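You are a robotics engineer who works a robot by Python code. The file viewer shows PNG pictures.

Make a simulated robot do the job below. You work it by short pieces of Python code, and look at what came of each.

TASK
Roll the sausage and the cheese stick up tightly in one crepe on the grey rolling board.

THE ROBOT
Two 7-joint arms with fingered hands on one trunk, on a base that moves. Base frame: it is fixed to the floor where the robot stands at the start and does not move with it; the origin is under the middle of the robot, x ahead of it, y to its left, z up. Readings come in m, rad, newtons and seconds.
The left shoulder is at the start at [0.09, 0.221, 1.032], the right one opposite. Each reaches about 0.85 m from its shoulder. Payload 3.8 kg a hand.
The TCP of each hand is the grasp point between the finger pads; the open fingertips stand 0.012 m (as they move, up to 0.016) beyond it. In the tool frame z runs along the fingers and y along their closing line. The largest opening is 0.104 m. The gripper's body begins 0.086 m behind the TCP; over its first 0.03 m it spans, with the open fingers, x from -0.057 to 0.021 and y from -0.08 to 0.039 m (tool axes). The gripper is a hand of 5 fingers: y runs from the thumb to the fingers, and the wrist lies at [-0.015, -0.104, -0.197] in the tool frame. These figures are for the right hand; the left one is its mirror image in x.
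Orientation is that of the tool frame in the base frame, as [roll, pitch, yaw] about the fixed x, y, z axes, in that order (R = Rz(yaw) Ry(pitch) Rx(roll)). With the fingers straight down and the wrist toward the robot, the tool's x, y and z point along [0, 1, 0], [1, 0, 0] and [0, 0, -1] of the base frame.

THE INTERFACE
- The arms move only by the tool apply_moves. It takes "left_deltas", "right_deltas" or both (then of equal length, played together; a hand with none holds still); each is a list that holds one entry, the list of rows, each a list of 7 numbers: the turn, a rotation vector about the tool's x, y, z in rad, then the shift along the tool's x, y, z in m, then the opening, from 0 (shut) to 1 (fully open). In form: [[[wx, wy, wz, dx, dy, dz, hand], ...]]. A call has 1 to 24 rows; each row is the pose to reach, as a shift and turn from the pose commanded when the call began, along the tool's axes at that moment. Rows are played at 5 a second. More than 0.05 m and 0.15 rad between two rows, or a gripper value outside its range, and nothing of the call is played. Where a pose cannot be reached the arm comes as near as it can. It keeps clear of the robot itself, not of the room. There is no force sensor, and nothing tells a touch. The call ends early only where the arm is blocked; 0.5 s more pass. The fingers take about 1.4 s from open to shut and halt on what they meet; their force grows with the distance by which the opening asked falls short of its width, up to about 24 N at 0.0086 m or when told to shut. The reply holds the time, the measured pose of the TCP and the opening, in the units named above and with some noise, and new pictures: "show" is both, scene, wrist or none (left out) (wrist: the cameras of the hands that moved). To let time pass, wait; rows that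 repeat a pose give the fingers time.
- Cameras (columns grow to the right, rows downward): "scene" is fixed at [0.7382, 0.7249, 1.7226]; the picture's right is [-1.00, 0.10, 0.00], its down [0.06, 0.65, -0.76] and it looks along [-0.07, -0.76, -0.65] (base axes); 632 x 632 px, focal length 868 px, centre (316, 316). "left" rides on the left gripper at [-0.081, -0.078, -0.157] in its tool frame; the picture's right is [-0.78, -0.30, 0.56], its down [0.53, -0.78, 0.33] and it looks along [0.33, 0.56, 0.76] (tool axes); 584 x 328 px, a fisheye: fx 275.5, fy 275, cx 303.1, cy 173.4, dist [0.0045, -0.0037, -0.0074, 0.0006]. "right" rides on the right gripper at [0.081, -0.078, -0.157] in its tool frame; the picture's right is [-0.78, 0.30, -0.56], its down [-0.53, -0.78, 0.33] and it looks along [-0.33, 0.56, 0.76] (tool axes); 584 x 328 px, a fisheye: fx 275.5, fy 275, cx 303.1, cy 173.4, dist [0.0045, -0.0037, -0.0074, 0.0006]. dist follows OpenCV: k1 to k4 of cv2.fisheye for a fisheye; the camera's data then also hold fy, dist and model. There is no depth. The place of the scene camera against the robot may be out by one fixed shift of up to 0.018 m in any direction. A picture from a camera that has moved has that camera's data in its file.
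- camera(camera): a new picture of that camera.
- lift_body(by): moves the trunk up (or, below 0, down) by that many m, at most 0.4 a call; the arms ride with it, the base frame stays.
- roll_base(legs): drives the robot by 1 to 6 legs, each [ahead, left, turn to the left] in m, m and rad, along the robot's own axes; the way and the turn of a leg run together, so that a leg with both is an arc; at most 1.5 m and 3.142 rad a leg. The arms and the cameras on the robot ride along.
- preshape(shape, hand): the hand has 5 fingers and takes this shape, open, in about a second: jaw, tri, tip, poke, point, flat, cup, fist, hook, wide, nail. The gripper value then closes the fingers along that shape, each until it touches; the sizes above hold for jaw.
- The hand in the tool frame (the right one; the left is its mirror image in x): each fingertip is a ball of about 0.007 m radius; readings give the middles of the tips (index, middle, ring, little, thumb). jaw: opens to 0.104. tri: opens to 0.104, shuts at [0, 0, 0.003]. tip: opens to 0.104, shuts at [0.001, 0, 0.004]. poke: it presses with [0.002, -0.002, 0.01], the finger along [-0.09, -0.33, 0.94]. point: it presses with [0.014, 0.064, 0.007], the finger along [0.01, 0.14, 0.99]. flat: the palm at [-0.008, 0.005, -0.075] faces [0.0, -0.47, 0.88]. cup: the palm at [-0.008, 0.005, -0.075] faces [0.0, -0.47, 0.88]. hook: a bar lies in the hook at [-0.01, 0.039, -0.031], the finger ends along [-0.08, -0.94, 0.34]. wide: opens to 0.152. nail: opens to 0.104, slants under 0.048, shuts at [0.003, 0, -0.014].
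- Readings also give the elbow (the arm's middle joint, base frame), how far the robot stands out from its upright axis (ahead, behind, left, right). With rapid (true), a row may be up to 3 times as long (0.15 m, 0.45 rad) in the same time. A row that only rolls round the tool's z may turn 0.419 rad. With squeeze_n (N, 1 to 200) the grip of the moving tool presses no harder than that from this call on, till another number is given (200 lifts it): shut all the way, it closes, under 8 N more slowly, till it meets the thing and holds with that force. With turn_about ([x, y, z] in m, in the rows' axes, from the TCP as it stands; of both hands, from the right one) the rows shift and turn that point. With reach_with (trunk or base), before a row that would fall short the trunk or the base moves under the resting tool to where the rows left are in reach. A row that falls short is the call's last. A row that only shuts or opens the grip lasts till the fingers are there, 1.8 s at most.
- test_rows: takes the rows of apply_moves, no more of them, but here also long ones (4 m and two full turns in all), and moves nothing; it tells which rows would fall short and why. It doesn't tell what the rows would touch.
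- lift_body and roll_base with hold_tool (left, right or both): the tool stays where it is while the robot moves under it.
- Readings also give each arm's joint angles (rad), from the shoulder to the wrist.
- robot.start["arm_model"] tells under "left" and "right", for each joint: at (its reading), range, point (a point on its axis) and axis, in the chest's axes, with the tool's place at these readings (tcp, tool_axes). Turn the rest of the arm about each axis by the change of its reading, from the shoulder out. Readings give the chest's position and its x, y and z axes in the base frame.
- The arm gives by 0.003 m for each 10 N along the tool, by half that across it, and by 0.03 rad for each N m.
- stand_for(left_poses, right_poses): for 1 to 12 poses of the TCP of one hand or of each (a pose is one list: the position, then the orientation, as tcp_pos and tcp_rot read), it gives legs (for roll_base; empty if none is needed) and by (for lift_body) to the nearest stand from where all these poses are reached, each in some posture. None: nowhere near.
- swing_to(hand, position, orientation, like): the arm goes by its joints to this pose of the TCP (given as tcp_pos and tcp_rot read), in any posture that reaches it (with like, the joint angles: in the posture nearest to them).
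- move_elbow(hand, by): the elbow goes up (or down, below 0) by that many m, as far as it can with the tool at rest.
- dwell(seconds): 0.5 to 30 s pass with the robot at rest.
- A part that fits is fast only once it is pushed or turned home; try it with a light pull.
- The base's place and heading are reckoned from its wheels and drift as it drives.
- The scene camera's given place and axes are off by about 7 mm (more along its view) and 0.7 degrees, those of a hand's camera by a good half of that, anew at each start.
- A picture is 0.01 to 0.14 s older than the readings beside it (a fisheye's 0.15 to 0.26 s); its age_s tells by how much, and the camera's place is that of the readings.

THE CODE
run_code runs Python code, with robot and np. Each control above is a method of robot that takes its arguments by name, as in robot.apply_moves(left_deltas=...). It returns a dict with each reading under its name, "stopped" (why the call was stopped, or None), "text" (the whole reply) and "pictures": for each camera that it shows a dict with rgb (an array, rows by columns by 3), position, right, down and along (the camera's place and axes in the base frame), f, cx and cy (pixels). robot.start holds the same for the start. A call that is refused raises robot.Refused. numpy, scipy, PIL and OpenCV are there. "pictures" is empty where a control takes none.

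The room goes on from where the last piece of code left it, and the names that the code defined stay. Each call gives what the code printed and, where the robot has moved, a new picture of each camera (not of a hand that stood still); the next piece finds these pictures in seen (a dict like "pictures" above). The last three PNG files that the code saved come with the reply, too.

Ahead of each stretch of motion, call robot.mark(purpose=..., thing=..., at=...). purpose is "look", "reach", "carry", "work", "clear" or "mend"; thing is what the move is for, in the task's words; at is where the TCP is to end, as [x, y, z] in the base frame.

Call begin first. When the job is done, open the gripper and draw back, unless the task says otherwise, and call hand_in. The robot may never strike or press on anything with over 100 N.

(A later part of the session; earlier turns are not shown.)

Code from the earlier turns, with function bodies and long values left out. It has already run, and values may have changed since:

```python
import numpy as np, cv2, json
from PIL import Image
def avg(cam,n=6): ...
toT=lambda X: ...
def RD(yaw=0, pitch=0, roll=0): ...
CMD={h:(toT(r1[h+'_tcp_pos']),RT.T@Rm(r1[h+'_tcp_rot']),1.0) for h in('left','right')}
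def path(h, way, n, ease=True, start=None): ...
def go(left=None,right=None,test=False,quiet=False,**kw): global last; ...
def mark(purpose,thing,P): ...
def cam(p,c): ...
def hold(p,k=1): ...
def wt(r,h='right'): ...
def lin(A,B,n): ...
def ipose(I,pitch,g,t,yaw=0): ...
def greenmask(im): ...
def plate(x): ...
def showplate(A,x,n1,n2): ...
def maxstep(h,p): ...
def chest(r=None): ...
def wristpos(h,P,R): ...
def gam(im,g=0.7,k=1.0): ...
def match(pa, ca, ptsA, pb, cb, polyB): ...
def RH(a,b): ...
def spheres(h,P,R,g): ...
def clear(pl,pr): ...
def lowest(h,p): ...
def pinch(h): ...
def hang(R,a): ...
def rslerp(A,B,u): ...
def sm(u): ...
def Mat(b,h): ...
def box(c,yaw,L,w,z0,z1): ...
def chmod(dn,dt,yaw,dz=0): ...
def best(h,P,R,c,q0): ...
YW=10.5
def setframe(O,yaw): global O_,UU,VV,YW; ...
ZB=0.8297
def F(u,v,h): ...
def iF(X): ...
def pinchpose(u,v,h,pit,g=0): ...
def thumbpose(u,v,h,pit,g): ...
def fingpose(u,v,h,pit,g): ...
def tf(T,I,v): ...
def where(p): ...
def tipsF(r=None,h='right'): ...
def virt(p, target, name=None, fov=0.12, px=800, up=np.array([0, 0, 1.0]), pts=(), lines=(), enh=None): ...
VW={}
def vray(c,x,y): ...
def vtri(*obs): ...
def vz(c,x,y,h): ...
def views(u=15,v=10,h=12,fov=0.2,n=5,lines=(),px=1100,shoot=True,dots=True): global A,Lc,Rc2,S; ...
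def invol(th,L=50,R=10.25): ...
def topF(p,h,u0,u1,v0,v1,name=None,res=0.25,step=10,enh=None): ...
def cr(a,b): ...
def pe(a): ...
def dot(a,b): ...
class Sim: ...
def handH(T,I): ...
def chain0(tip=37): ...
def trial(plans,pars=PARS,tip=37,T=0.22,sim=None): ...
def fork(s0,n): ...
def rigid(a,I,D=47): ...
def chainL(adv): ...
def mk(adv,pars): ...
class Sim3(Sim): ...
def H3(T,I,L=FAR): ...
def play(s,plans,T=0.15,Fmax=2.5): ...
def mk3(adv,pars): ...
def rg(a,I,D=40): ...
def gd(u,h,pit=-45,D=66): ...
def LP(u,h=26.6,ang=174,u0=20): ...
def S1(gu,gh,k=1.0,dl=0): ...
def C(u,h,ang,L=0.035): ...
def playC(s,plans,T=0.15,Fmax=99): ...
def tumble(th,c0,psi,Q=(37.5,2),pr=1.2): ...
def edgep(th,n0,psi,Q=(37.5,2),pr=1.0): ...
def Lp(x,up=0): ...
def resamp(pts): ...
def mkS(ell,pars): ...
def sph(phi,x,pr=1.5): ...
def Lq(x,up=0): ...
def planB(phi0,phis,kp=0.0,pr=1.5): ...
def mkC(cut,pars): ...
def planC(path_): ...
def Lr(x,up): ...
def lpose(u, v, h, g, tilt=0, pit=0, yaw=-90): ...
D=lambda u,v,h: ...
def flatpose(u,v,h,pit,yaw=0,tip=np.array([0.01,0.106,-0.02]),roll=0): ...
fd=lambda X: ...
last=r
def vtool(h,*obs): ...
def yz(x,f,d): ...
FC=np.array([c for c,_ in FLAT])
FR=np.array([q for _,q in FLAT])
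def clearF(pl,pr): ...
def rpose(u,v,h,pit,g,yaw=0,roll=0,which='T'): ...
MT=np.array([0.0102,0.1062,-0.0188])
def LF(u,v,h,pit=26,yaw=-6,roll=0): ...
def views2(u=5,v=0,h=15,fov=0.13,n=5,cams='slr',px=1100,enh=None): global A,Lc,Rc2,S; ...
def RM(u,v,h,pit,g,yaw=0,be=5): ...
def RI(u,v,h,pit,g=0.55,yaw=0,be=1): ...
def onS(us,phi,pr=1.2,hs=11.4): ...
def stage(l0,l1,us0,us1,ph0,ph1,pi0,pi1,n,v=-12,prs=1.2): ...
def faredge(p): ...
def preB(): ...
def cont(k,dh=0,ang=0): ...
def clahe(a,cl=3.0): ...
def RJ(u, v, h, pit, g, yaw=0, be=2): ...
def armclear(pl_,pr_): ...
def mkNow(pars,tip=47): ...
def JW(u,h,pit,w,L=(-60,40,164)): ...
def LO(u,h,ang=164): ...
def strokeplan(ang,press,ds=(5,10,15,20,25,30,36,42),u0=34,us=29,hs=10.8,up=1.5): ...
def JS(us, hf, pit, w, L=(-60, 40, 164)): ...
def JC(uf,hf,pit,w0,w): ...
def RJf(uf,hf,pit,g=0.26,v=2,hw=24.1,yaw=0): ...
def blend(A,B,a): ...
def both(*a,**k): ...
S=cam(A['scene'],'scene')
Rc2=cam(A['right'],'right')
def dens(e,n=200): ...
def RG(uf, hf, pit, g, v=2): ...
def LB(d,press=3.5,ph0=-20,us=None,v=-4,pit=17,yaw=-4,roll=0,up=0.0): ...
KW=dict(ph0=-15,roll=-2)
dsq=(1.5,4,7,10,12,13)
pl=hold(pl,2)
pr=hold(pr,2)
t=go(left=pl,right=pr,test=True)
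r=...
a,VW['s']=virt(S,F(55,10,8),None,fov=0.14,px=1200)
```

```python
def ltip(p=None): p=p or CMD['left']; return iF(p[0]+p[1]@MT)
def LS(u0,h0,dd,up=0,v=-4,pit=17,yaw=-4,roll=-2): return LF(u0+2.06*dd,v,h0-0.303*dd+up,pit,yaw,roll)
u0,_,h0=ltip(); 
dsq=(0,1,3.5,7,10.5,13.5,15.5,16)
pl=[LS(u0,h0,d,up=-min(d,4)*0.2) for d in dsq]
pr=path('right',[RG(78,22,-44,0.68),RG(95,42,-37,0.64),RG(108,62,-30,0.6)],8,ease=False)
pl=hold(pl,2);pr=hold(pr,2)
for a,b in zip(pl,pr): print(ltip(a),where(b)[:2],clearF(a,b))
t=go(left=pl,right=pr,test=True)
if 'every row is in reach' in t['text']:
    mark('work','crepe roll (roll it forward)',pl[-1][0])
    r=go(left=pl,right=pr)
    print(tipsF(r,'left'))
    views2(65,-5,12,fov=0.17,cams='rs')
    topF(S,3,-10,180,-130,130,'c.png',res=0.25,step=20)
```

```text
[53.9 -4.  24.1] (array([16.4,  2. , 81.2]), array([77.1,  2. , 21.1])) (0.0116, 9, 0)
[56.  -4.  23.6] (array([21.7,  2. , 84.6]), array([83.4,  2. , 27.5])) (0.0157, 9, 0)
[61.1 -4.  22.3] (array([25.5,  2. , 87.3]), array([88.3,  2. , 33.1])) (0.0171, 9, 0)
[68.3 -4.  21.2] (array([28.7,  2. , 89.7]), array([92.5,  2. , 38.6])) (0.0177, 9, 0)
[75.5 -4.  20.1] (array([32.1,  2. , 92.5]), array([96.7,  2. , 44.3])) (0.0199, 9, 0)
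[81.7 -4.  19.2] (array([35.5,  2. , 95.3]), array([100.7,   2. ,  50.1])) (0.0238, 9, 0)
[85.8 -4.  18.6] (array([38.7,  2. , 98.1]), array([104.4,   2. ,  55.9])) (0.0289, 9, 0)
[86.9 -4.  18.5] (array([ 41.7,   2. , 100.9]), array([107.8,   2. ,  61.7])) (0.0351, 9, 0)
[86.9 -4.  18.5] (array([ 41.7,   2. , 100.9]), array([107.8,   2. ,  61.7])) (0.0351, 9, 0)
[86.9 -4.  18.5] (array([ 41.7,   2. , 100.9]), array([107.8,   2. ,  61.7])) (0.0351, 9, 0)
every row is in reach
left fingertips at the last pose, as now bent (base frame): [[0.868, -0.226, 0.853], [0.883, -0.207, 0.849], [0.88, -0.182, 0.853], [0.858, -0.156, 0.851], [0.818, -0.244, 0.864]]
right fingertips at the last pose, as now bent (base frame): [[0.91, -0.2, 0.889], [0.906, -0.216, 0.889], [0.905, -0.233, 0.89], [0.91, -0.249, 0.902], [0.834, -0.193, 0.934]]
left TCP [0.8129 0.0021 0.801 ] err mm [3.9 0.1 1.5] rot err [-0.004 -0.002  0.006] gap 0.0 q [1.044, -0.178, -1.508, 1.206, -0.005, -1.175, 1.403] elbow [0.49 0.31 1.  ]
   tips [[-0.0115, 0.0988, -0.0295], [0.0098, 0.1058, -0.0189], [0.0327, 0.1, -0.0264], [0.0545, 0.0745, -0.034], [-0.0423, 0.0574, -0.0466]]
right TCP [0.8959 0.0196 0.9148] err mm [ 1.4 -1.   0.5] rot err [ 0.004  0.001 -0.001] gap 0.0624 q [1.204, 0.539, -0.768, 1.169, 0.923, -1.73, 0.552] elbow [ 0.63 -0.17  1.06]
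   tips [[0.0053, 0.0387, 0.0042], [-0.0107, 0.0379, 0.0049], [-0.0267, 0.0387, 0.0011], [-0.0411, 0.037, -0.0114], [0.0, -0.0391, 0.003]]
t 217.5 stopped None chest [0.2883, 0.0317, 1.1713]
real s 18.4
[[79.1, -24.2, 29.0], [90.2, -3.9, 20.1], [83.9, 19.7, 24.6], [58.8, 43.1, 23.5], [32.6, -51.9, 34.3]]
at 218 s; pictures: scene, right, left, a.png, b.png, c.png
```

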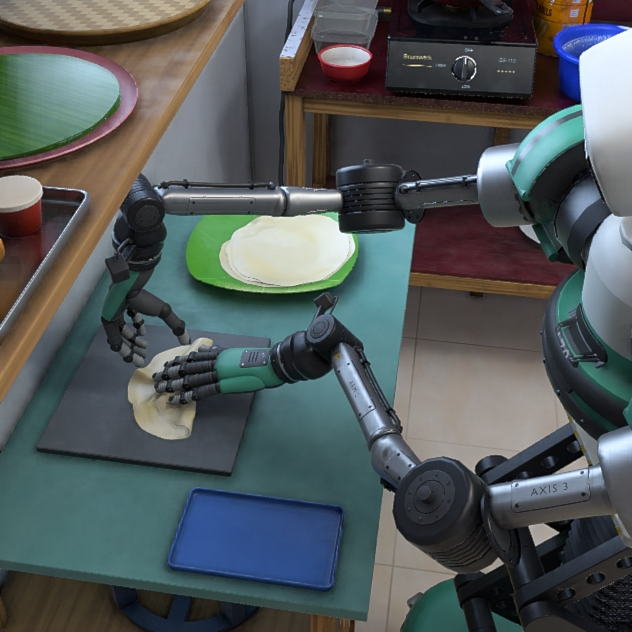

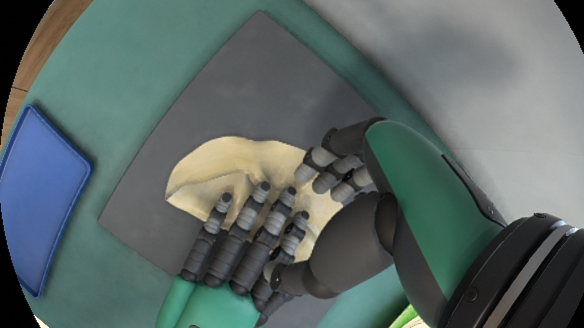

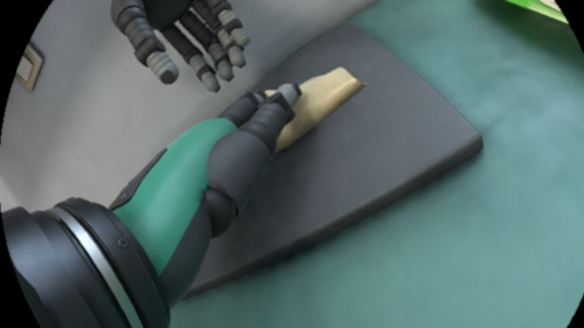

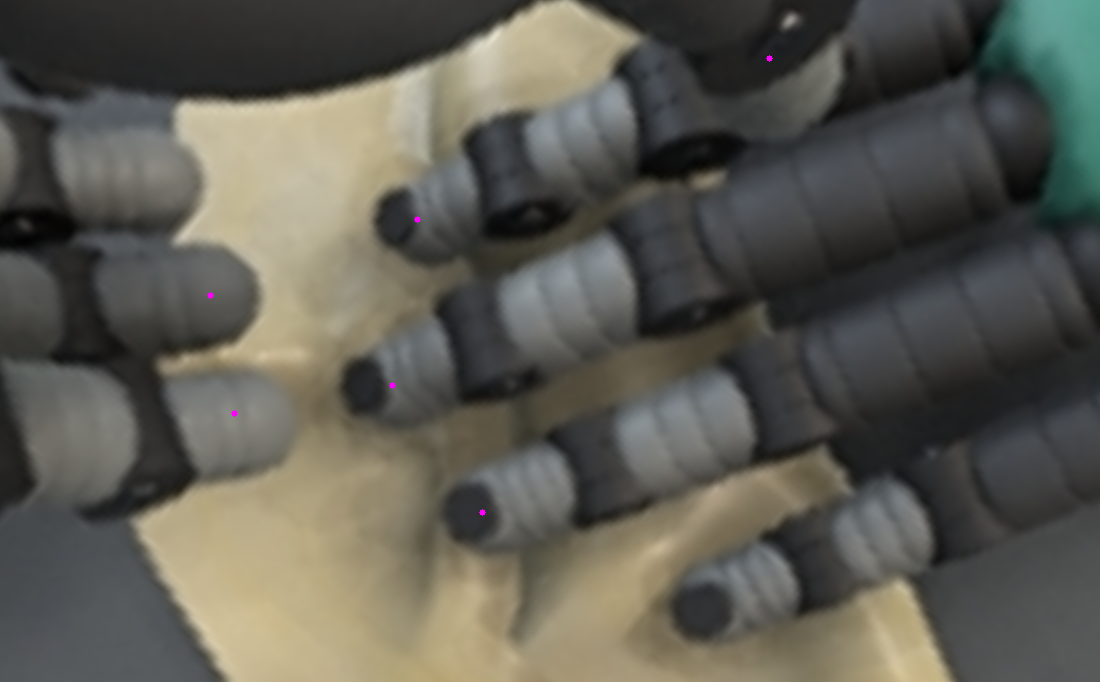

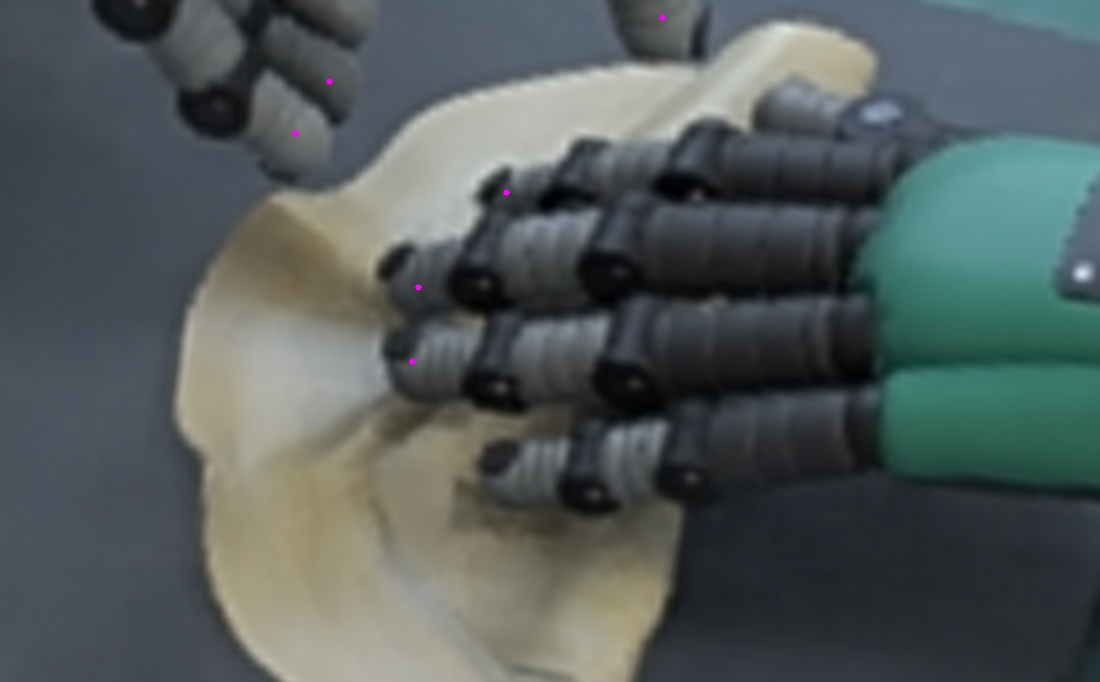

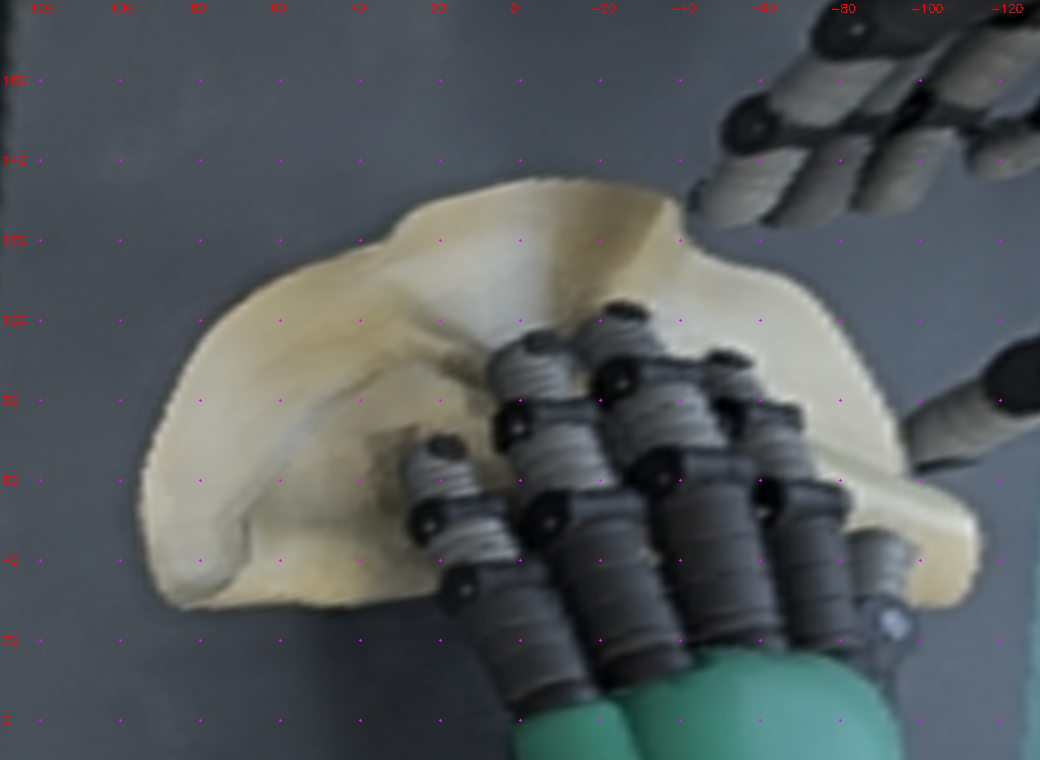

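```python
A={k:avg(k,12) for k in ('scene','right','left')}
S=cam(A['scene'],'scene');Rc2=cam(A['right'],'right');Lc=cam(A['left'],'left')
a,VW['r']=virt(Rc2,F(70,35,8),None,fov=0.17,px=1200); Image.fromarray(clahe(a.astype(np.uint8))).save('a.png')
a,VW['s']=virt(S,F(70,40,8),None,fov=0.14,px=1200); Image.fromarray(clahe(a.astype(np.uint8))).save('b.png')
a=topF(Rc2,5,10,150,-100,110,None,res=0.2,step=20); Image.fromarray(clahe(a.astype(np.uint8))).save('c.png')
print(iF(toT(np.array(Rc2['position']))))
```

```text
[ 91.9  71.1 260.7]
at 218 s; pictures: a.png, b.png, c.png
```

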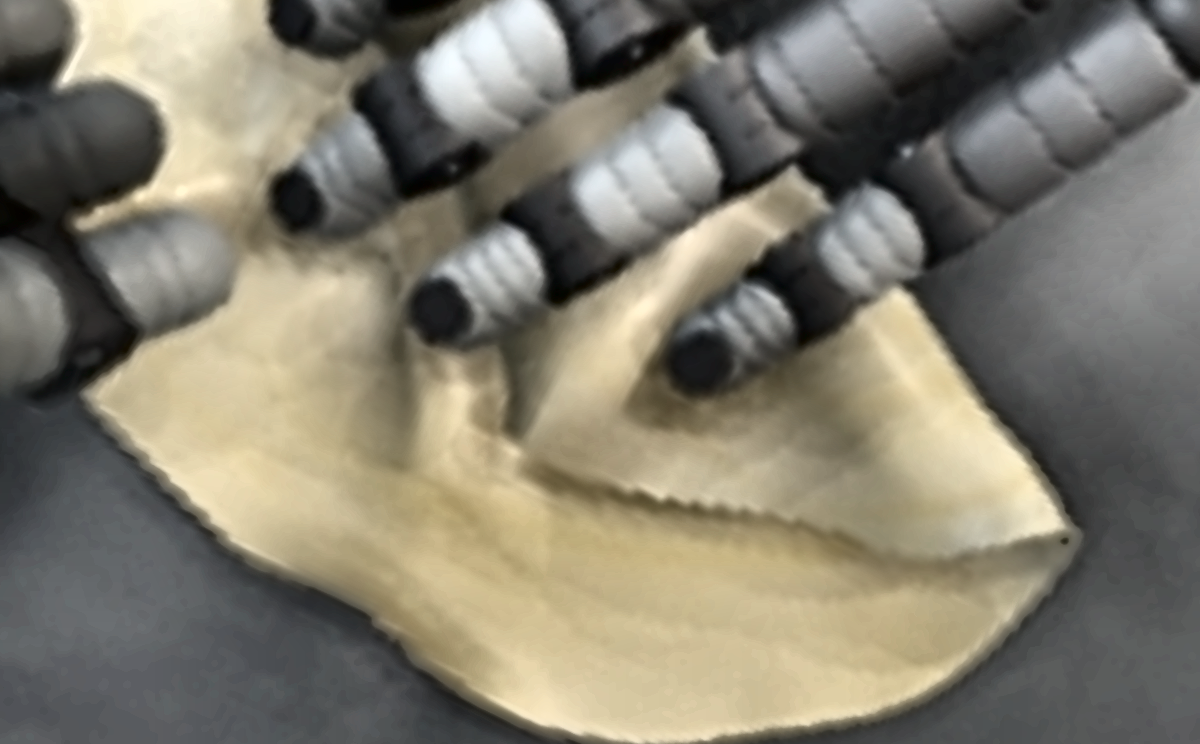

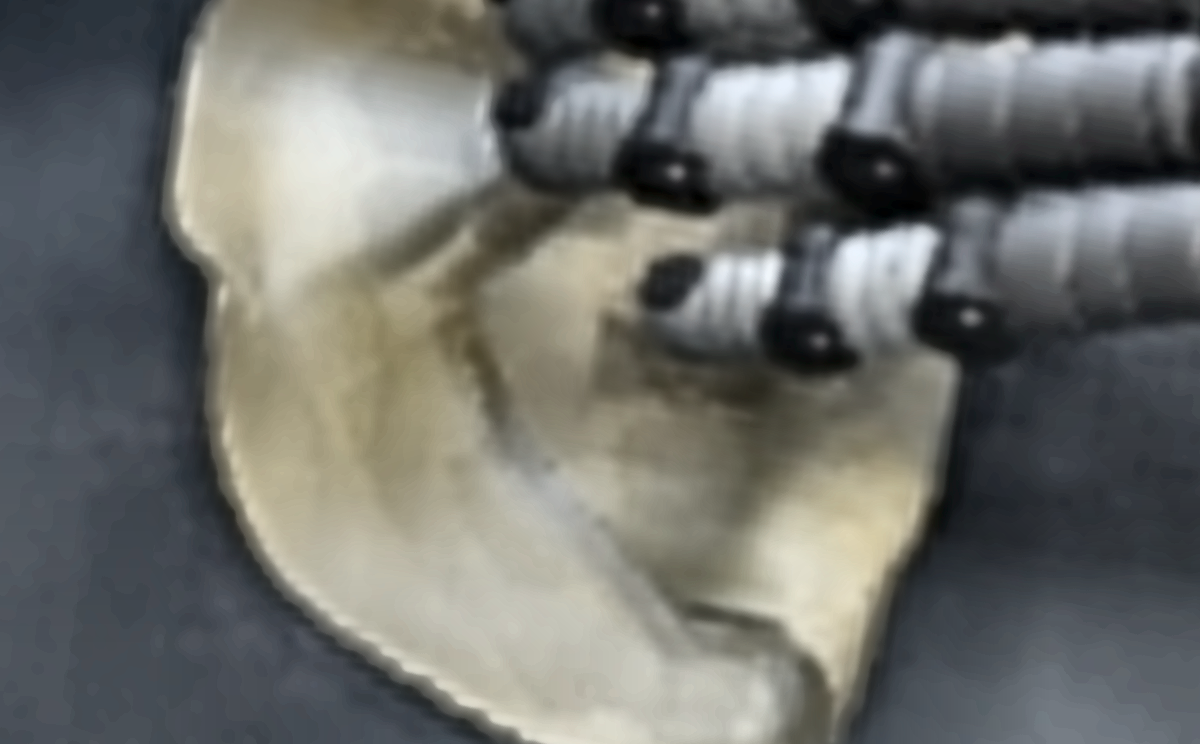

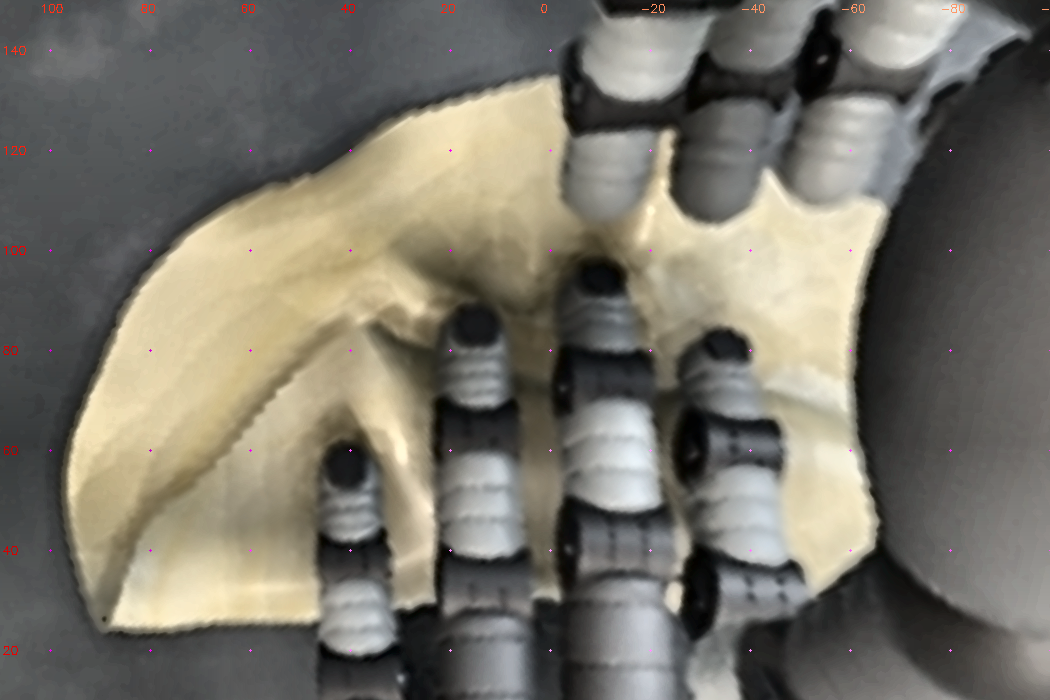

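```python
u0,_,h0=ltip()
dsq=(1.2,4,7.5,11,13.8,15)
pl=[LS(u0,h0,d,up=d*0.1,roll=-2-d/15) for d in dsq]
pl=hold(pl,2)
for a in pl: print(ltip(a),clearF(a,CMD['right']))
t=go(left=pl,test=True)
if 'every row is in reach' in t['text']:
    mark('work','crepe roll (roll it forward)',pl[-1][0])
    r=go(left=pl)
    print(tipsF(r,'left'))
    views2(80,-5,12,fov=0.2,cams='sl')
    Rc2=cam(avg('right',8),'right'); a=topF(Rc2,5,20,160,-100,110,None,res=0.2,step=20); Image.fromarray(clahe(a.astype(np.uint8),2)).save('c.png')
```

```text
[89.4 -4.  18.3] (0.0342, 9, 0)
[95.1 -4.  17.7] (0.0329, 9, 0)
[102.3  -4.   17. ] (0.0308, 10, 0)
[109.6  -4.   16.3] (0.0291, 11, 0)
[115.3  -4.   15.7] (0.0273, 11, 0)
[117.8  -4.   15.5] (0.0267, 11, 0)
[117.8  -4.   15.5] (0.0267, 11, 0)
[117.8  -4.   15.5] (0.0267, 11, 0)
every row is in reach
left fingertips at the last pose, as now bent (base frame): [[0.897, -0.23, 0.851], [0.913, -0.211, 0.846], [0.909, -0.187, 0.848], [0.889, -0.161, 0.849], [0.849, -0.248, 0.862]]
left TCP [0.8421 0.002  0.7982] err mm [ 2.3 -1.8  1.5] rot err [-0.003 -0.002  0.007] gap 0.0962 q [1.061, -0.229, -1.473, 1.058, 0.014, -1.07, 1.377] elbow [0.5  0.29 1.  ]
   tips [[-0.0124, 0.0961, -0.0251], [0.0098, 0.1058, -0.0189], [0.0334, 0.0984, -0.0243], [0.0545, 0.0745, -0.034], [-0.0423, 0.0574, -0.0466]]
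t 220.1 stopped None chest [0.2883, 0.0316, 1.1713]
real s 10.3
[[106.9, -26.8, 21.4], [119.3, -5.6, 17.1], [112.2, 18.6, 18.8], [87.8, 41.4, 19.8], [61.8, -53.4, 32.2]]
at 220 s; pictures: scene, left, a.png, b.png, c.png
```

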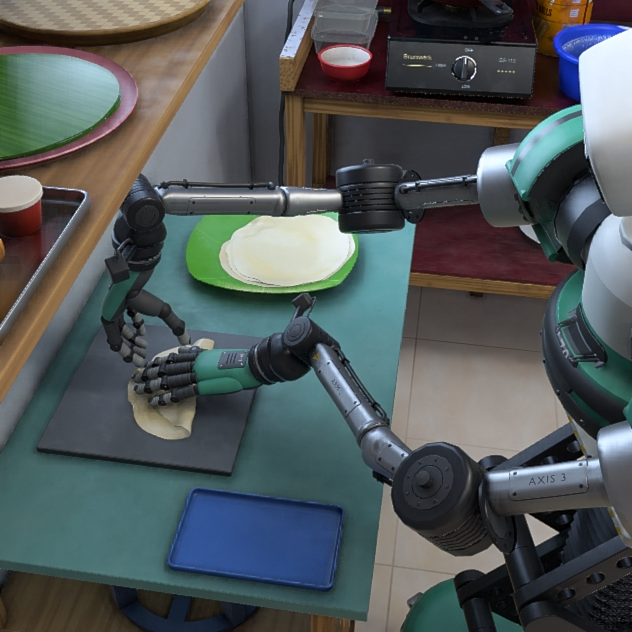

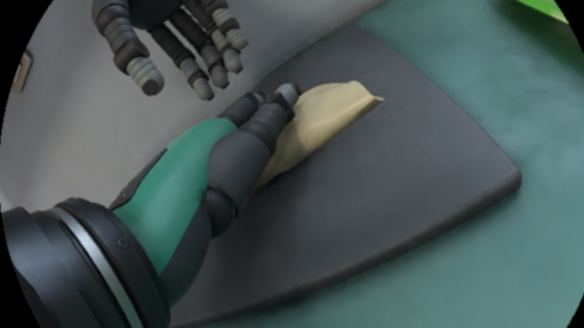

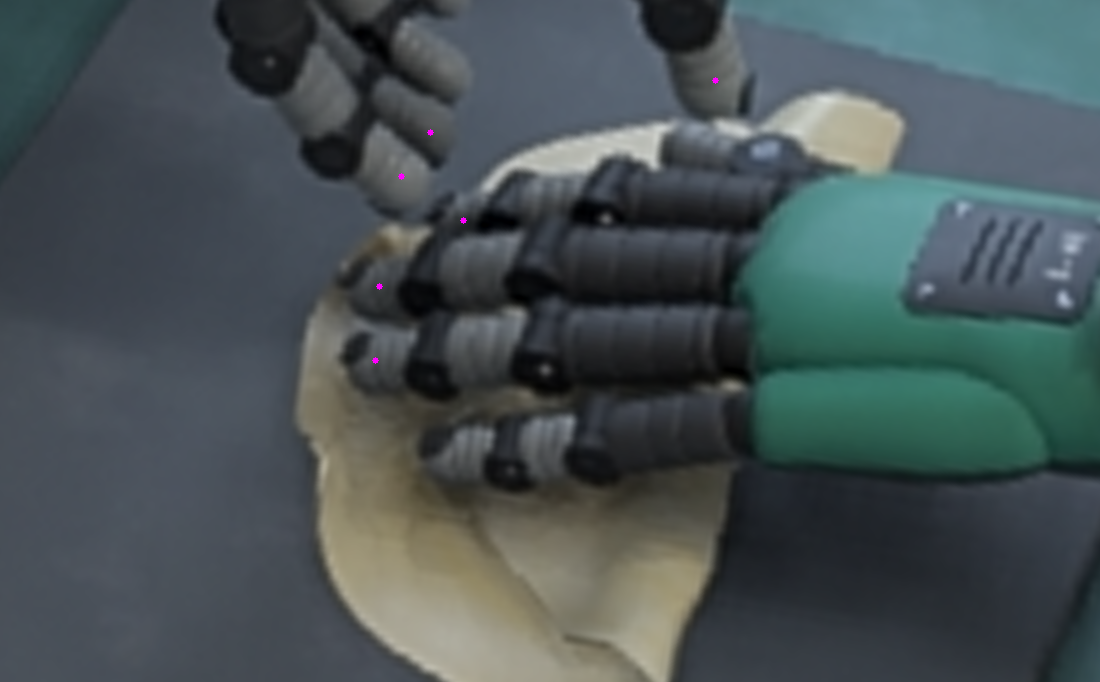

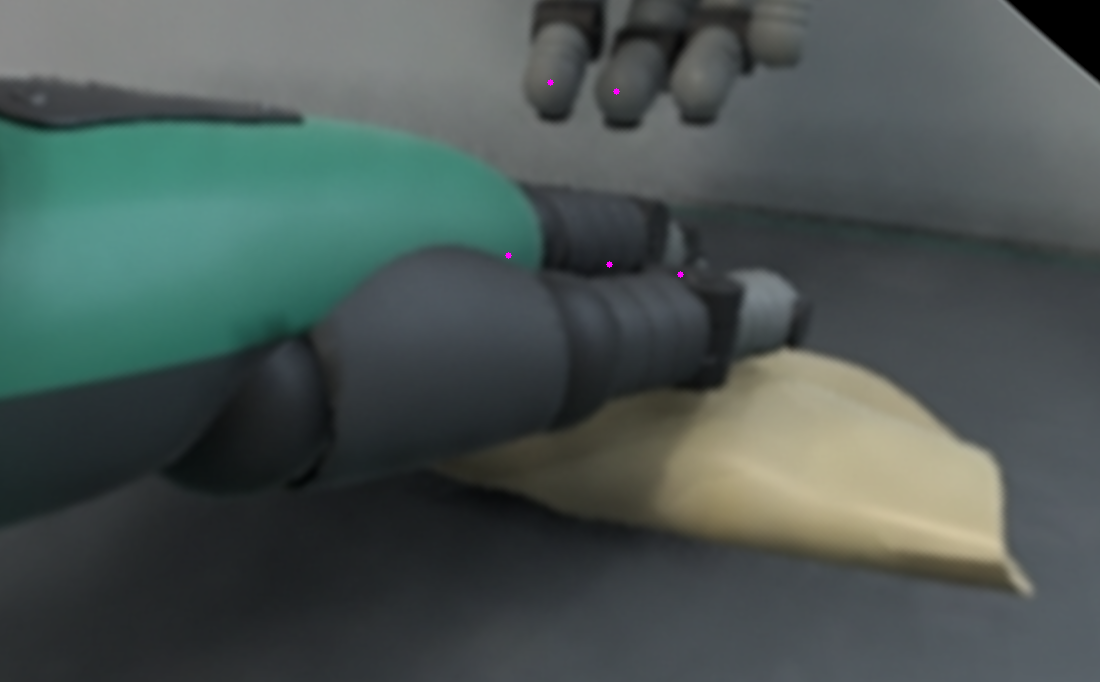

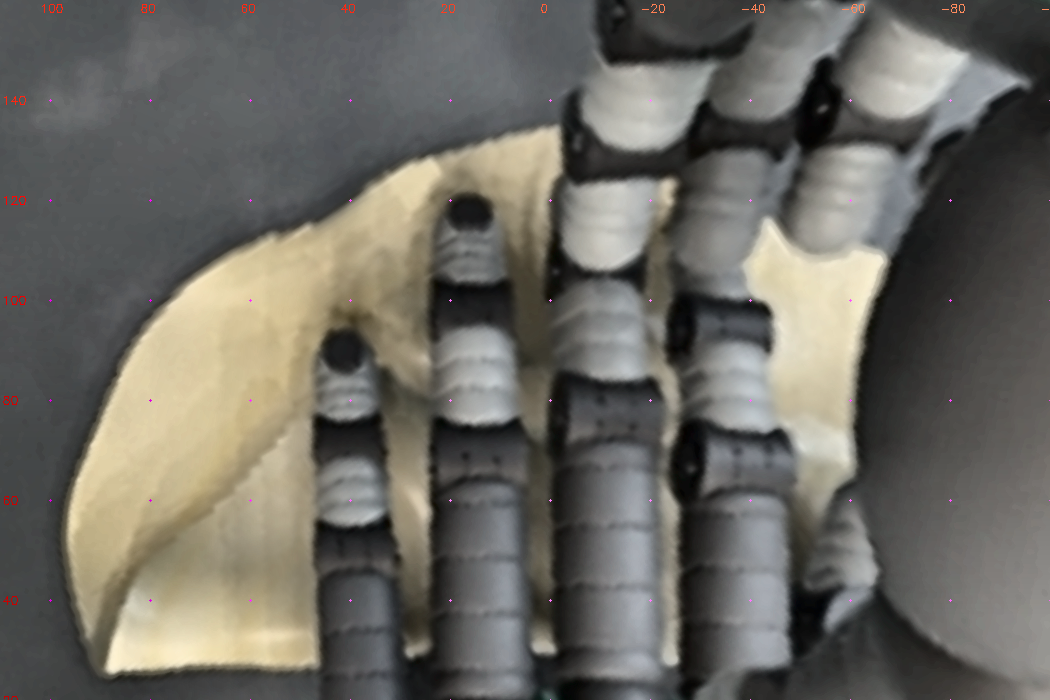

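```python
Lc=cam(avg('left',8),'left'); S=cam(avg('scene',8),'scene')
LFT_=[np.array(x) for x in wt(last,'left')]
pl=path('left',[LF(112,-4,30,17,-4,-3),LF(85,-4,42,17,-4,-2.5),LF(48,-4,44,17,-4,-2)],7)
pl=hold(pl,1)
for a in pl: print(ltip(a),clearF(a,CMD['right']))
mark('reach','crepe roll (back for the next stroke)',pl[-1][0])
r=go(left=pl)
print(tipsF(r,'left'))
views2(60,-5,12,fov=0.2,cams='sl')
Rc2=cam(avg('right',8),'right'); a=topF(Rc2,5,10,150,-100,110,None,res=0.2,step=20); Image.fromarray(clahe(a.astype(np.uint8),2)).save('c.png')
```

```text
[115.9  -4.   22.7] (0.0208, 11, 0)
[110.5  -4.   31.5] (0.0151, 10, 0)
[97.4 -4.  38.9] (0.0133, 9, 0)
[81.2 -4.  42.4] (0.0205, 9, 0)
[66.7 -4.  43.4] (0.0306, 13, 16)
[55.  -4.  43.9] (0.0343, 12, 16)
[48. -4. 44.] (0.0369, 11, 16)
[48. -4. 44.] (0.0369, 11, 16)
left TCP [ 0.773  -0.0029  0.826 ] err mm [ 2.7 -1.5  0.9] rot err [-0.012  0.002  0.008] gap 0.0962 q [1.098, -0.115, -1.571, 1.421, 0.054, -1.325, 1.47] elbow [0.5  0.32 1.01]
   tips [[-0.0124, 0.0961, -0.0251], [0.0098, 0.1058, -0.0189], [0.0334, 0.0984, -0.0243], [0.0545, 0.0745, -0.034], [-0.0423, 0.0574, -0.0466]]
t 222.3 stopped None chest [0.2884, 0.0311, 1.172]
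real s 8.0
[[37.8, -26.0, 48.7], [50.2, -4.7, 44.6], [43.0, 19.5, 46.5], [18.7, 42.2, 47.8], [-7.2, -52.7, 59.5]]
at 222 s; pictures: scene, left, a.png, b.png, c.png
```

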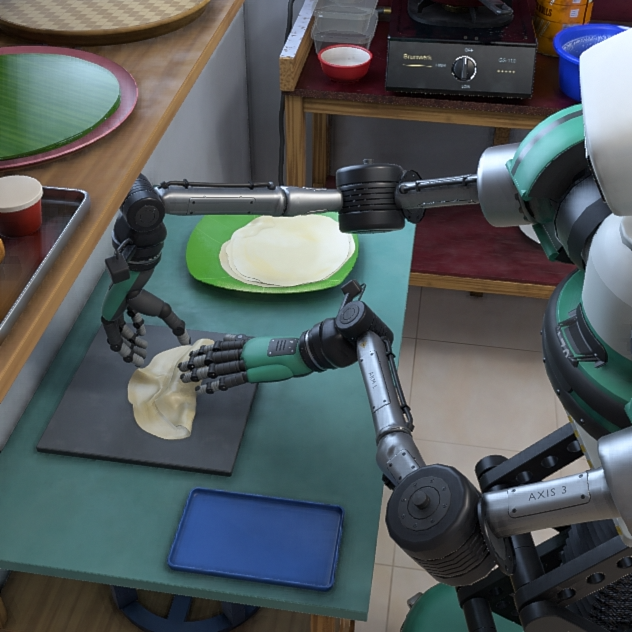

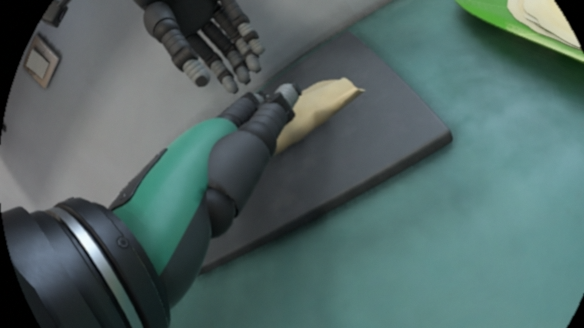

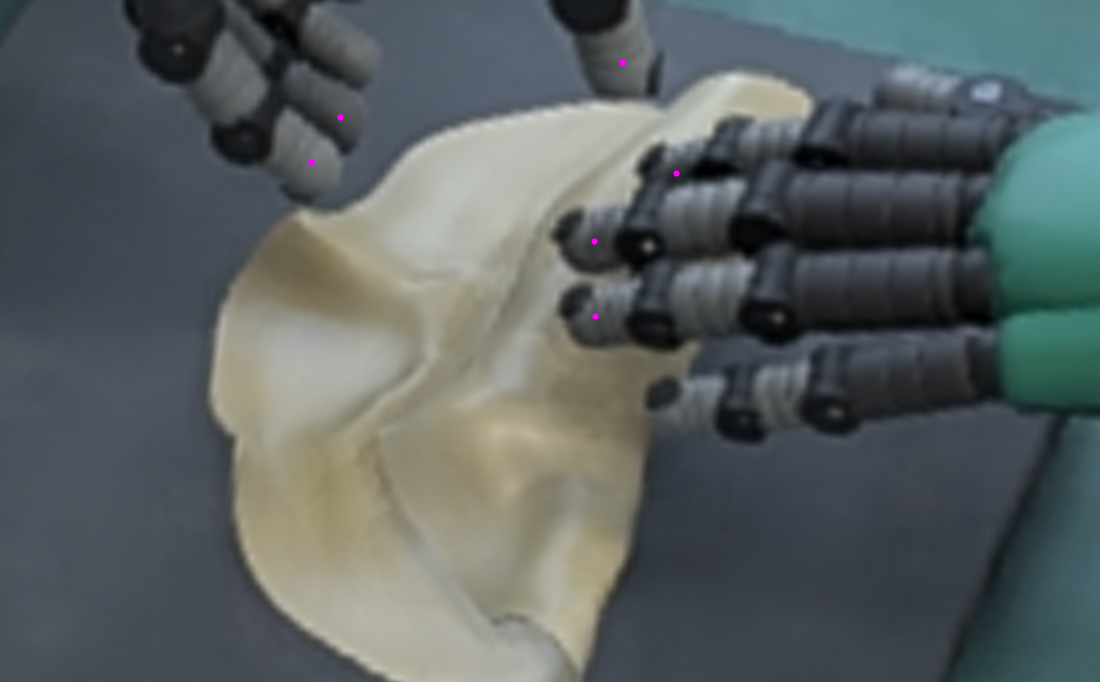

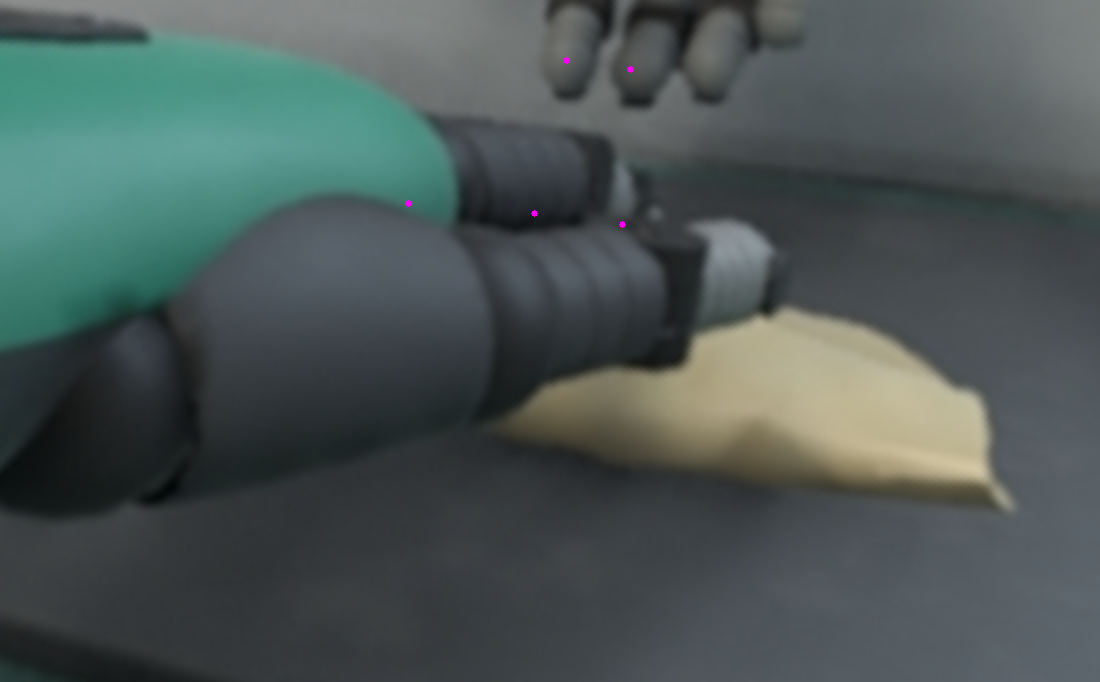

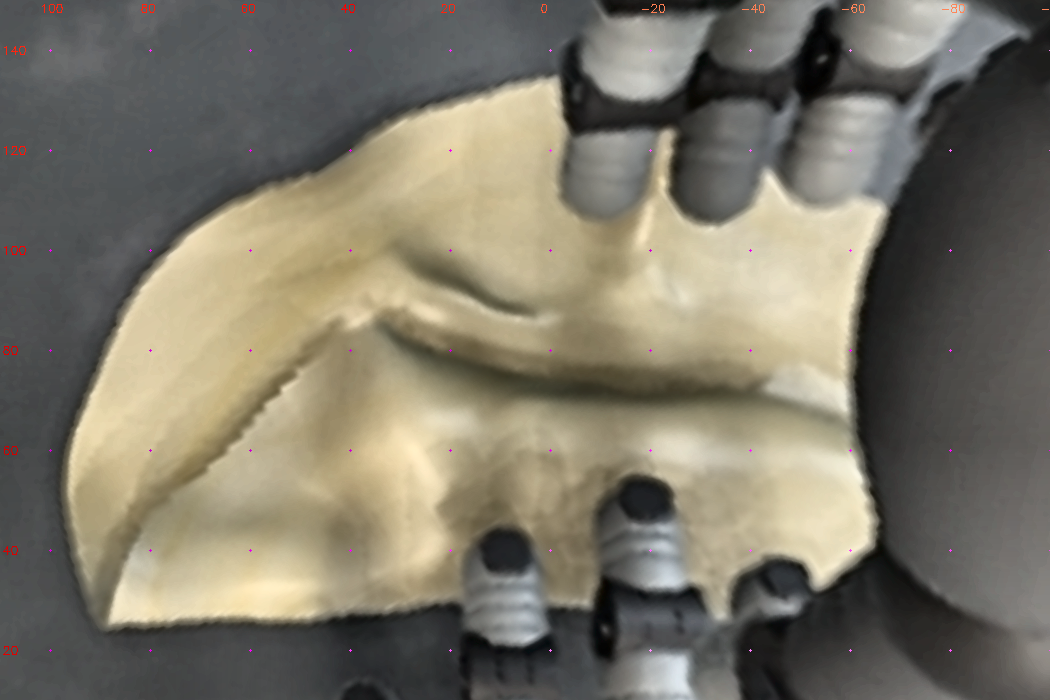

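```python
def vv(c,x,y,v):
    o,d=vray(c,x,y); o2=iF(toT(o)); d2=iF(toT(o+d))-o2; s_=(v-o2[1])/d2[1]; return np.round(o2+s_*d2,1)
a,VW['s']=virt(S,F(15,5,50),None,fov=0.13,px=1200,pts=list(wt(last,'left')[:4])); Image.fromarray(clahe(a.astype(np.uint8))).save('a.png')
a,VW['r']=virt(Rc2,F(15,5,50),None,fov=0.13,px=1200,pts=list(wt(last,'left')[:4])); Image.fromarray(clahe(a.astype(np.uint8))).save('b.png')
```

```text
at 222 s; pictures: a.png, b.png
```

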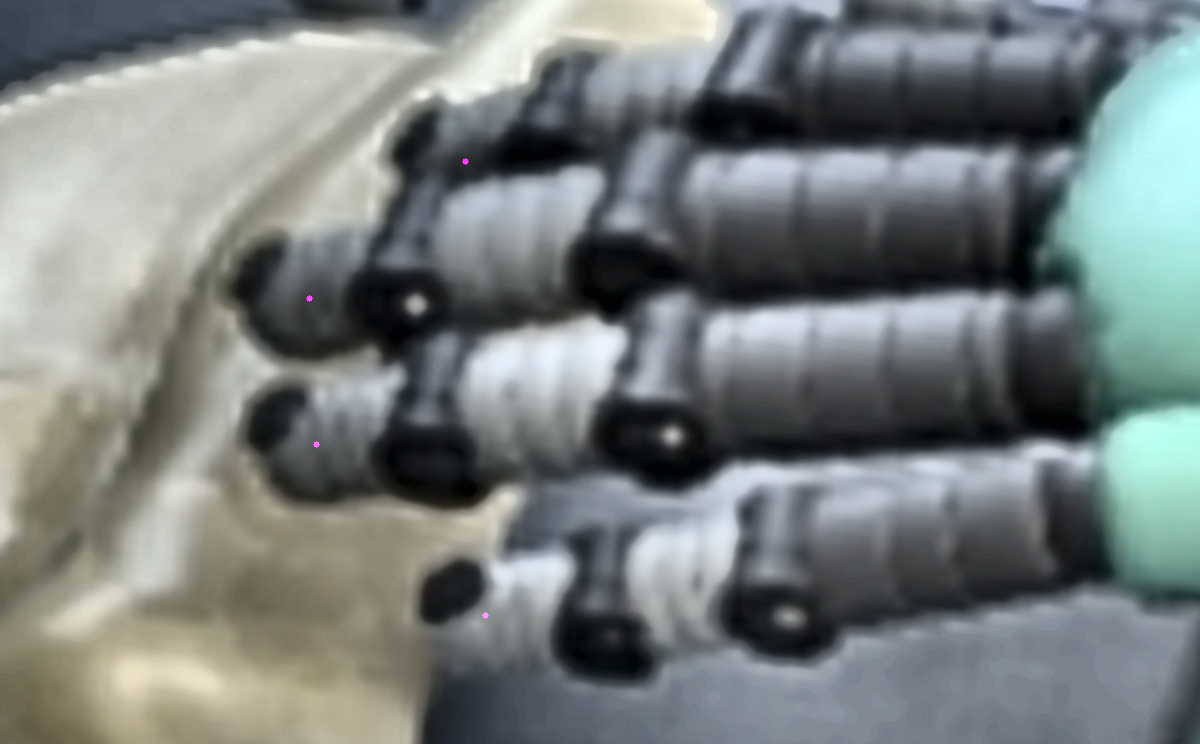

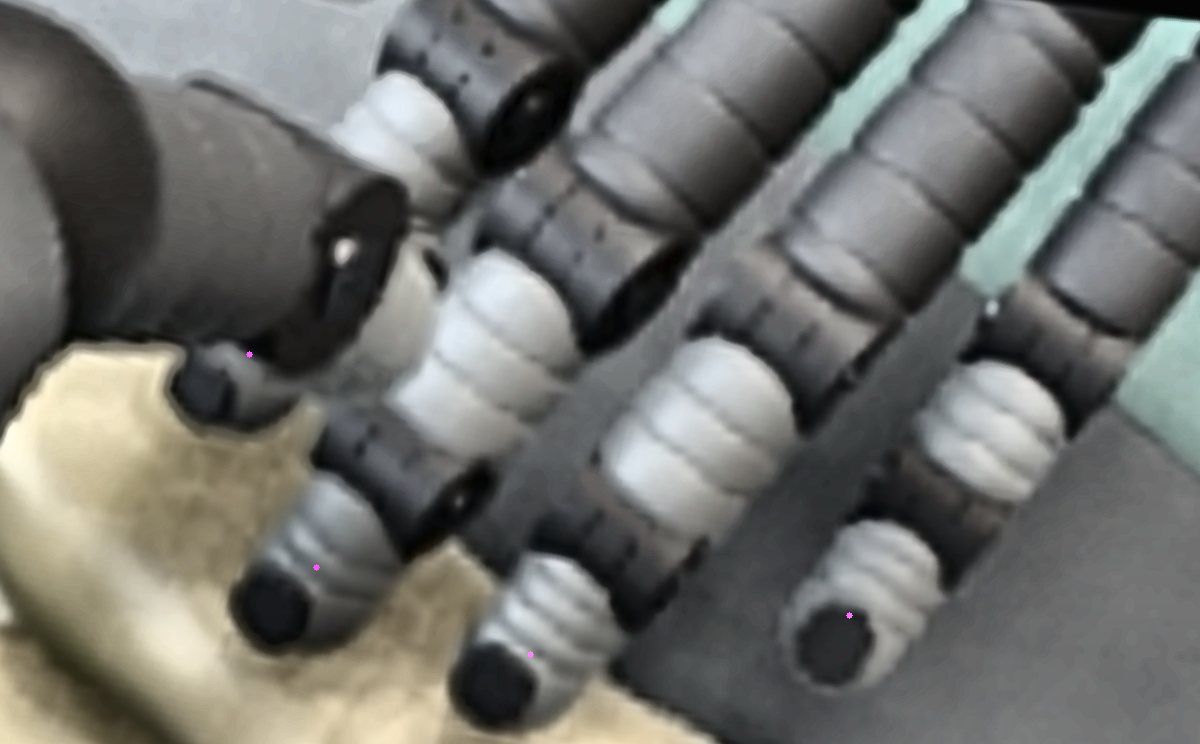

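```python
for nm_,a,b in (('mid nail',(256,272),(273,605)),('mid DIP',(402,305),(452,508)),('mid PIP',(625,268),(640,295)),('ring nail',(276,415),(493,686)),('ring DIP',(432,460),(675,587)),('ring PIP',(660,437),(852,373)),('idx nail',(412,138),(203,388)),('idx PIP',(740,120),(522,112)),('lit nail',(453,590),(836,645))):
    print(nm_,vtri(('s',*a),('r',*b)))
```

```text
mid nail (array([56.4, -4.5, 47.1]), [0.3, 0.3])
mid DIP (array([37.7,  4.4, 54. ]), [0.6, 0.6])
mid PIP (array([12. ,  7.7, 68. ]), [0.5, 0.5])
ring nail (array([48.1, 19.1, 49. ]), [0.6, 0.6])
ring DIP (array([29. , 27.1, 53.7]), [0.9, 0.9])
ring PIP (array([ 3.3, 28.5, 64.2]), [0.5, 0.5])
idx nail (array([ 44.1, -26.4,  50.2]), [0.3, 0.3])
idx PIP (array([  4.6, -14.6,  71. ]), [0.7, 0.7])
lit nail (array([22.6, 43.1, 51.1]), [0.7, 0.7])
at 222 s; pictures: none, as the robot has not moved
```

```python
R17=RD(YW-4,17,-2)
def d2tool(du,dh): return R17.T@(D(du,0,dh)) if np.linalg.norm(D(1,0,0))<0.1 else R17.T@(D(du,0,dh)/1000)
tips={'i':np.array([-0.0118,0.0968,-0.0252]),'m':np.array([0.0102,0.1060,-0.0192]),'r':np.array([0.033,0.0992,-0.0254]),'l':np.array([0.0547,0.0737,-0.0335])}
FING={}
for k,tp in tips.items():
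    sc={'i':0.9,'m':1,'r':1,'l':0.8}[k]
    pts=[tp,tp+d2tool(-13.3*sc,7.5*sc),tp+d2tool(-39*sc,19.7*sc),tp+d2tool(-85*sc,28*sc)]
    rad=[7,7.5,8.7,9.5]
    FING[k]=(np.vstack([np.linspace(a,b,30) for a,b in zip(pts[:-1],pts[1:])]),np.concatenate([np.linspace(a,b,30) for a,b in zip(rad[:-1],rad[1:])]))
def iFn(X): return np.c_[(X-O_)@UU*1000,(X-O_)@VV*1000,(X[:,2]-ZB)*1000]
def pens(p,us,hs,R_):
    out=[]
    for k in 'imr':
        Q=iFn(p[0]+FING[k][0]@p[1].T); e=Q[:,[0,2]]-[us,hs]; d=np.linalg.norm(e,axis=1)-FING[k][1]-R_; j=d.argmin(); out.append((-d[j],np.arctan2(e[j,0],e[j,1])))
    return np.array(out)
from scipy.optimize import brentq
def plan_stroke(us,dtot,rel0=-3,S0=6,S1=10,hs=13.2,Rf=lambda d:10.75,v=-8,pit=22,yaw=-5,roll=-1,step=1.0):
    ut=us+rel0; out=[]
    for d in np.arange(0,dtot+1e-6,step):
        tot=S0+(S1-S0)*min(d/12,1)
        f=lambda h:np.maximum(pens(LF(ut,v,h,pit,yaw,roll),us+d,hs,Rf(d))[:,0],0).sum()-tot
        h=45
        while f(h)<0: h-=1
        h=brentq(f,h,h+1); p=LF(ut,v,h,pit,yaw,roll); pe_=pens(p,us+d,hs,Rf(d)); w=np.maximum(pe_[:,0],0); ph=(w*pe_[:,1]).sum()/w.sum()
        out.append((d,ut,h,p,pe_[:,0].round(1),round(np.degrees(ph)))); ut+=step*(1+1.1*np.cos(ph))
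    return out
print(D(1,0,0))
for pit in (20,23,26):
    st=plan_stroke(60,38,pit=pit)
    print('pit',pit)
    for s_ in st[::6]+[st[-1]]:
        Q=iFn(s_[3][0]+FC@s_[3][1].T)
        print(s_[0],round(s_[1],1),round(s_[2],1),s_[4],s_[5],'thumb rel u,bottom',[(round(Q[i,0]-60-s_[0]),round(Q[i,2]-FR[i]*1000)) for i in (36,37,38)],'lowest',round((Q[36:,2]-FR[36:]*1000).min()))
```

```text
[0.001  0.0001 0.    ]
pit 20
0.0 57 24.4 [-3.7  5.8  0.2] -17 thumb rel u,bottom [(-64, 26), (-80, 27), (-95, 27)] lowest 26
6.0 69.5 24.8 [0.2 5.4 2.4] 6 thumb rel u,bottom [(-57, 26), (-73, 27), (-89, 28)] lowest 26
12.0 82.1 24.1 [3.4 3.5 3.1] 9 thumb rel u,bottom [(-51, 25), (-66, 26), (-82, 27)] lowest 25
18.0 94.5 22.2 [5.  2.6 2.4] 20 thumb rel u,bottom [(-44, 24), (-60, 24), (-76, 25)] lowest 24
24.0 106.5 19.6 [5.  2.7 2.3] 24 thumb rel u,bottom [(-38, 21), (-54, 22), (-70, 23)] lowest 21
30.0 118.6 17.1 [4.8 2.9 2.2] 22 thumb rel u,bottom [(-32, 18), (-48, 19), (-64, 20)] lowest 18
36.0 130.8 14.8 [4.8 3.  2.3] 20 thumb rel u,bottom [(-26, 16), (-42, 17), (-57, 18)] lowest 16
38.0 134.9 14.1 [4.8 3.  2.3] 19 thumb rel u,bottom [(-24, 15), (-40, 16), (-55, 17)] lowest 15
pit 23
0.0 57 24.5 [-3.5  5.7  0.3] -17 thumb rel u,bottom [(-64, 23), (-80, 23), (-96, 23)] lowest 23
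6.0 69.5 25.1 [0.4 5.1 2.5] 4 thumb rel u,bottom [(-58, 24), (-73, 24), (-89, 24)] lowest 24
12.0 82.1 24.5 [3.5 3.4 3.1] 7 thumb rel u,bottom [(-51, 23), (-67, 23), (-83, 23)] lowest 23
18.0 94.5 22.9 [5.  2.5 2.5] 19 thumb rel u,bottom [(-45, 21), (-60, 21), (-76, 21)] lowest 21
24.0 106.7 20.6 [4.9 2.7 2.4] 21 thumb rel u,bottom [(-38, 19), (-54, 19), (-70, 19)] lowest 19
30.0 118.9 18.4 [4.7 3.  2.3] 19 thumb rel u,bottom [(-32, 17), (-48, 17), (-64, 17)] lowest 17
36.0 131.2 16.5 [4.7 3.  2.4] 16 thumb rel u,bottom [(-26, 15), (-42, 15), (-58, 15)] lowest 15
38.0 135.3 15.8 [4.7 3.  2.4] 17 thumb rel u,bottom [(-24, 14), (-40, 14), (-56, 14)] lowest 14
pit 26
0.0 57 24.7 [-3.3  5.5  0.5] -18 thumb rel u,bottom [(-64, 20), (-80, 19), (-96, 18)] lowest 15
6.0 69.5 25.4 [0.5 4.9 2.6] 2 thumb rel u,bottom [(-58, 21), (-74, 20), (-90, 19)] lowest 16
12.0 82.1 25.0 [3.6 3.2 3.2] 5 thumb rel u,bottom [(-51, 20), (-67, 20), (-83, 19)] lowest 15
18.0 94.6 23.6 [4.9 2.5 2.6] 17 thumb rel u,bottom [(-45, 19), (-61, 18), (-77, 17)] lowest 14
24.0 106.9 21.6 [4.8 2.7 2.5] 16 thumb rel u,bottom [(-38, 17), (-54, 16), (-70, 15)] lowest 12
30.0 119.2 19.8 [4.6 3.  2.5] 16 thumb rel u,bottom [(-32, 15), (-48, 14), (-64, 14)] lowest 10
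36.0 131.6 18.2 [4.6 3.  2.5] 15 thumb rel u,bottom [(-26, 14), (-42, 13), (-58, 12)] lowest 9
38.0 135.7 17.6 [4.6 3.  2.5] 14 thumb rel u,bottom [(-24, 13), (-40, 12), (-55, 11)] lowest 8
at 222 s; pictures: none, as the robot has not moved
```

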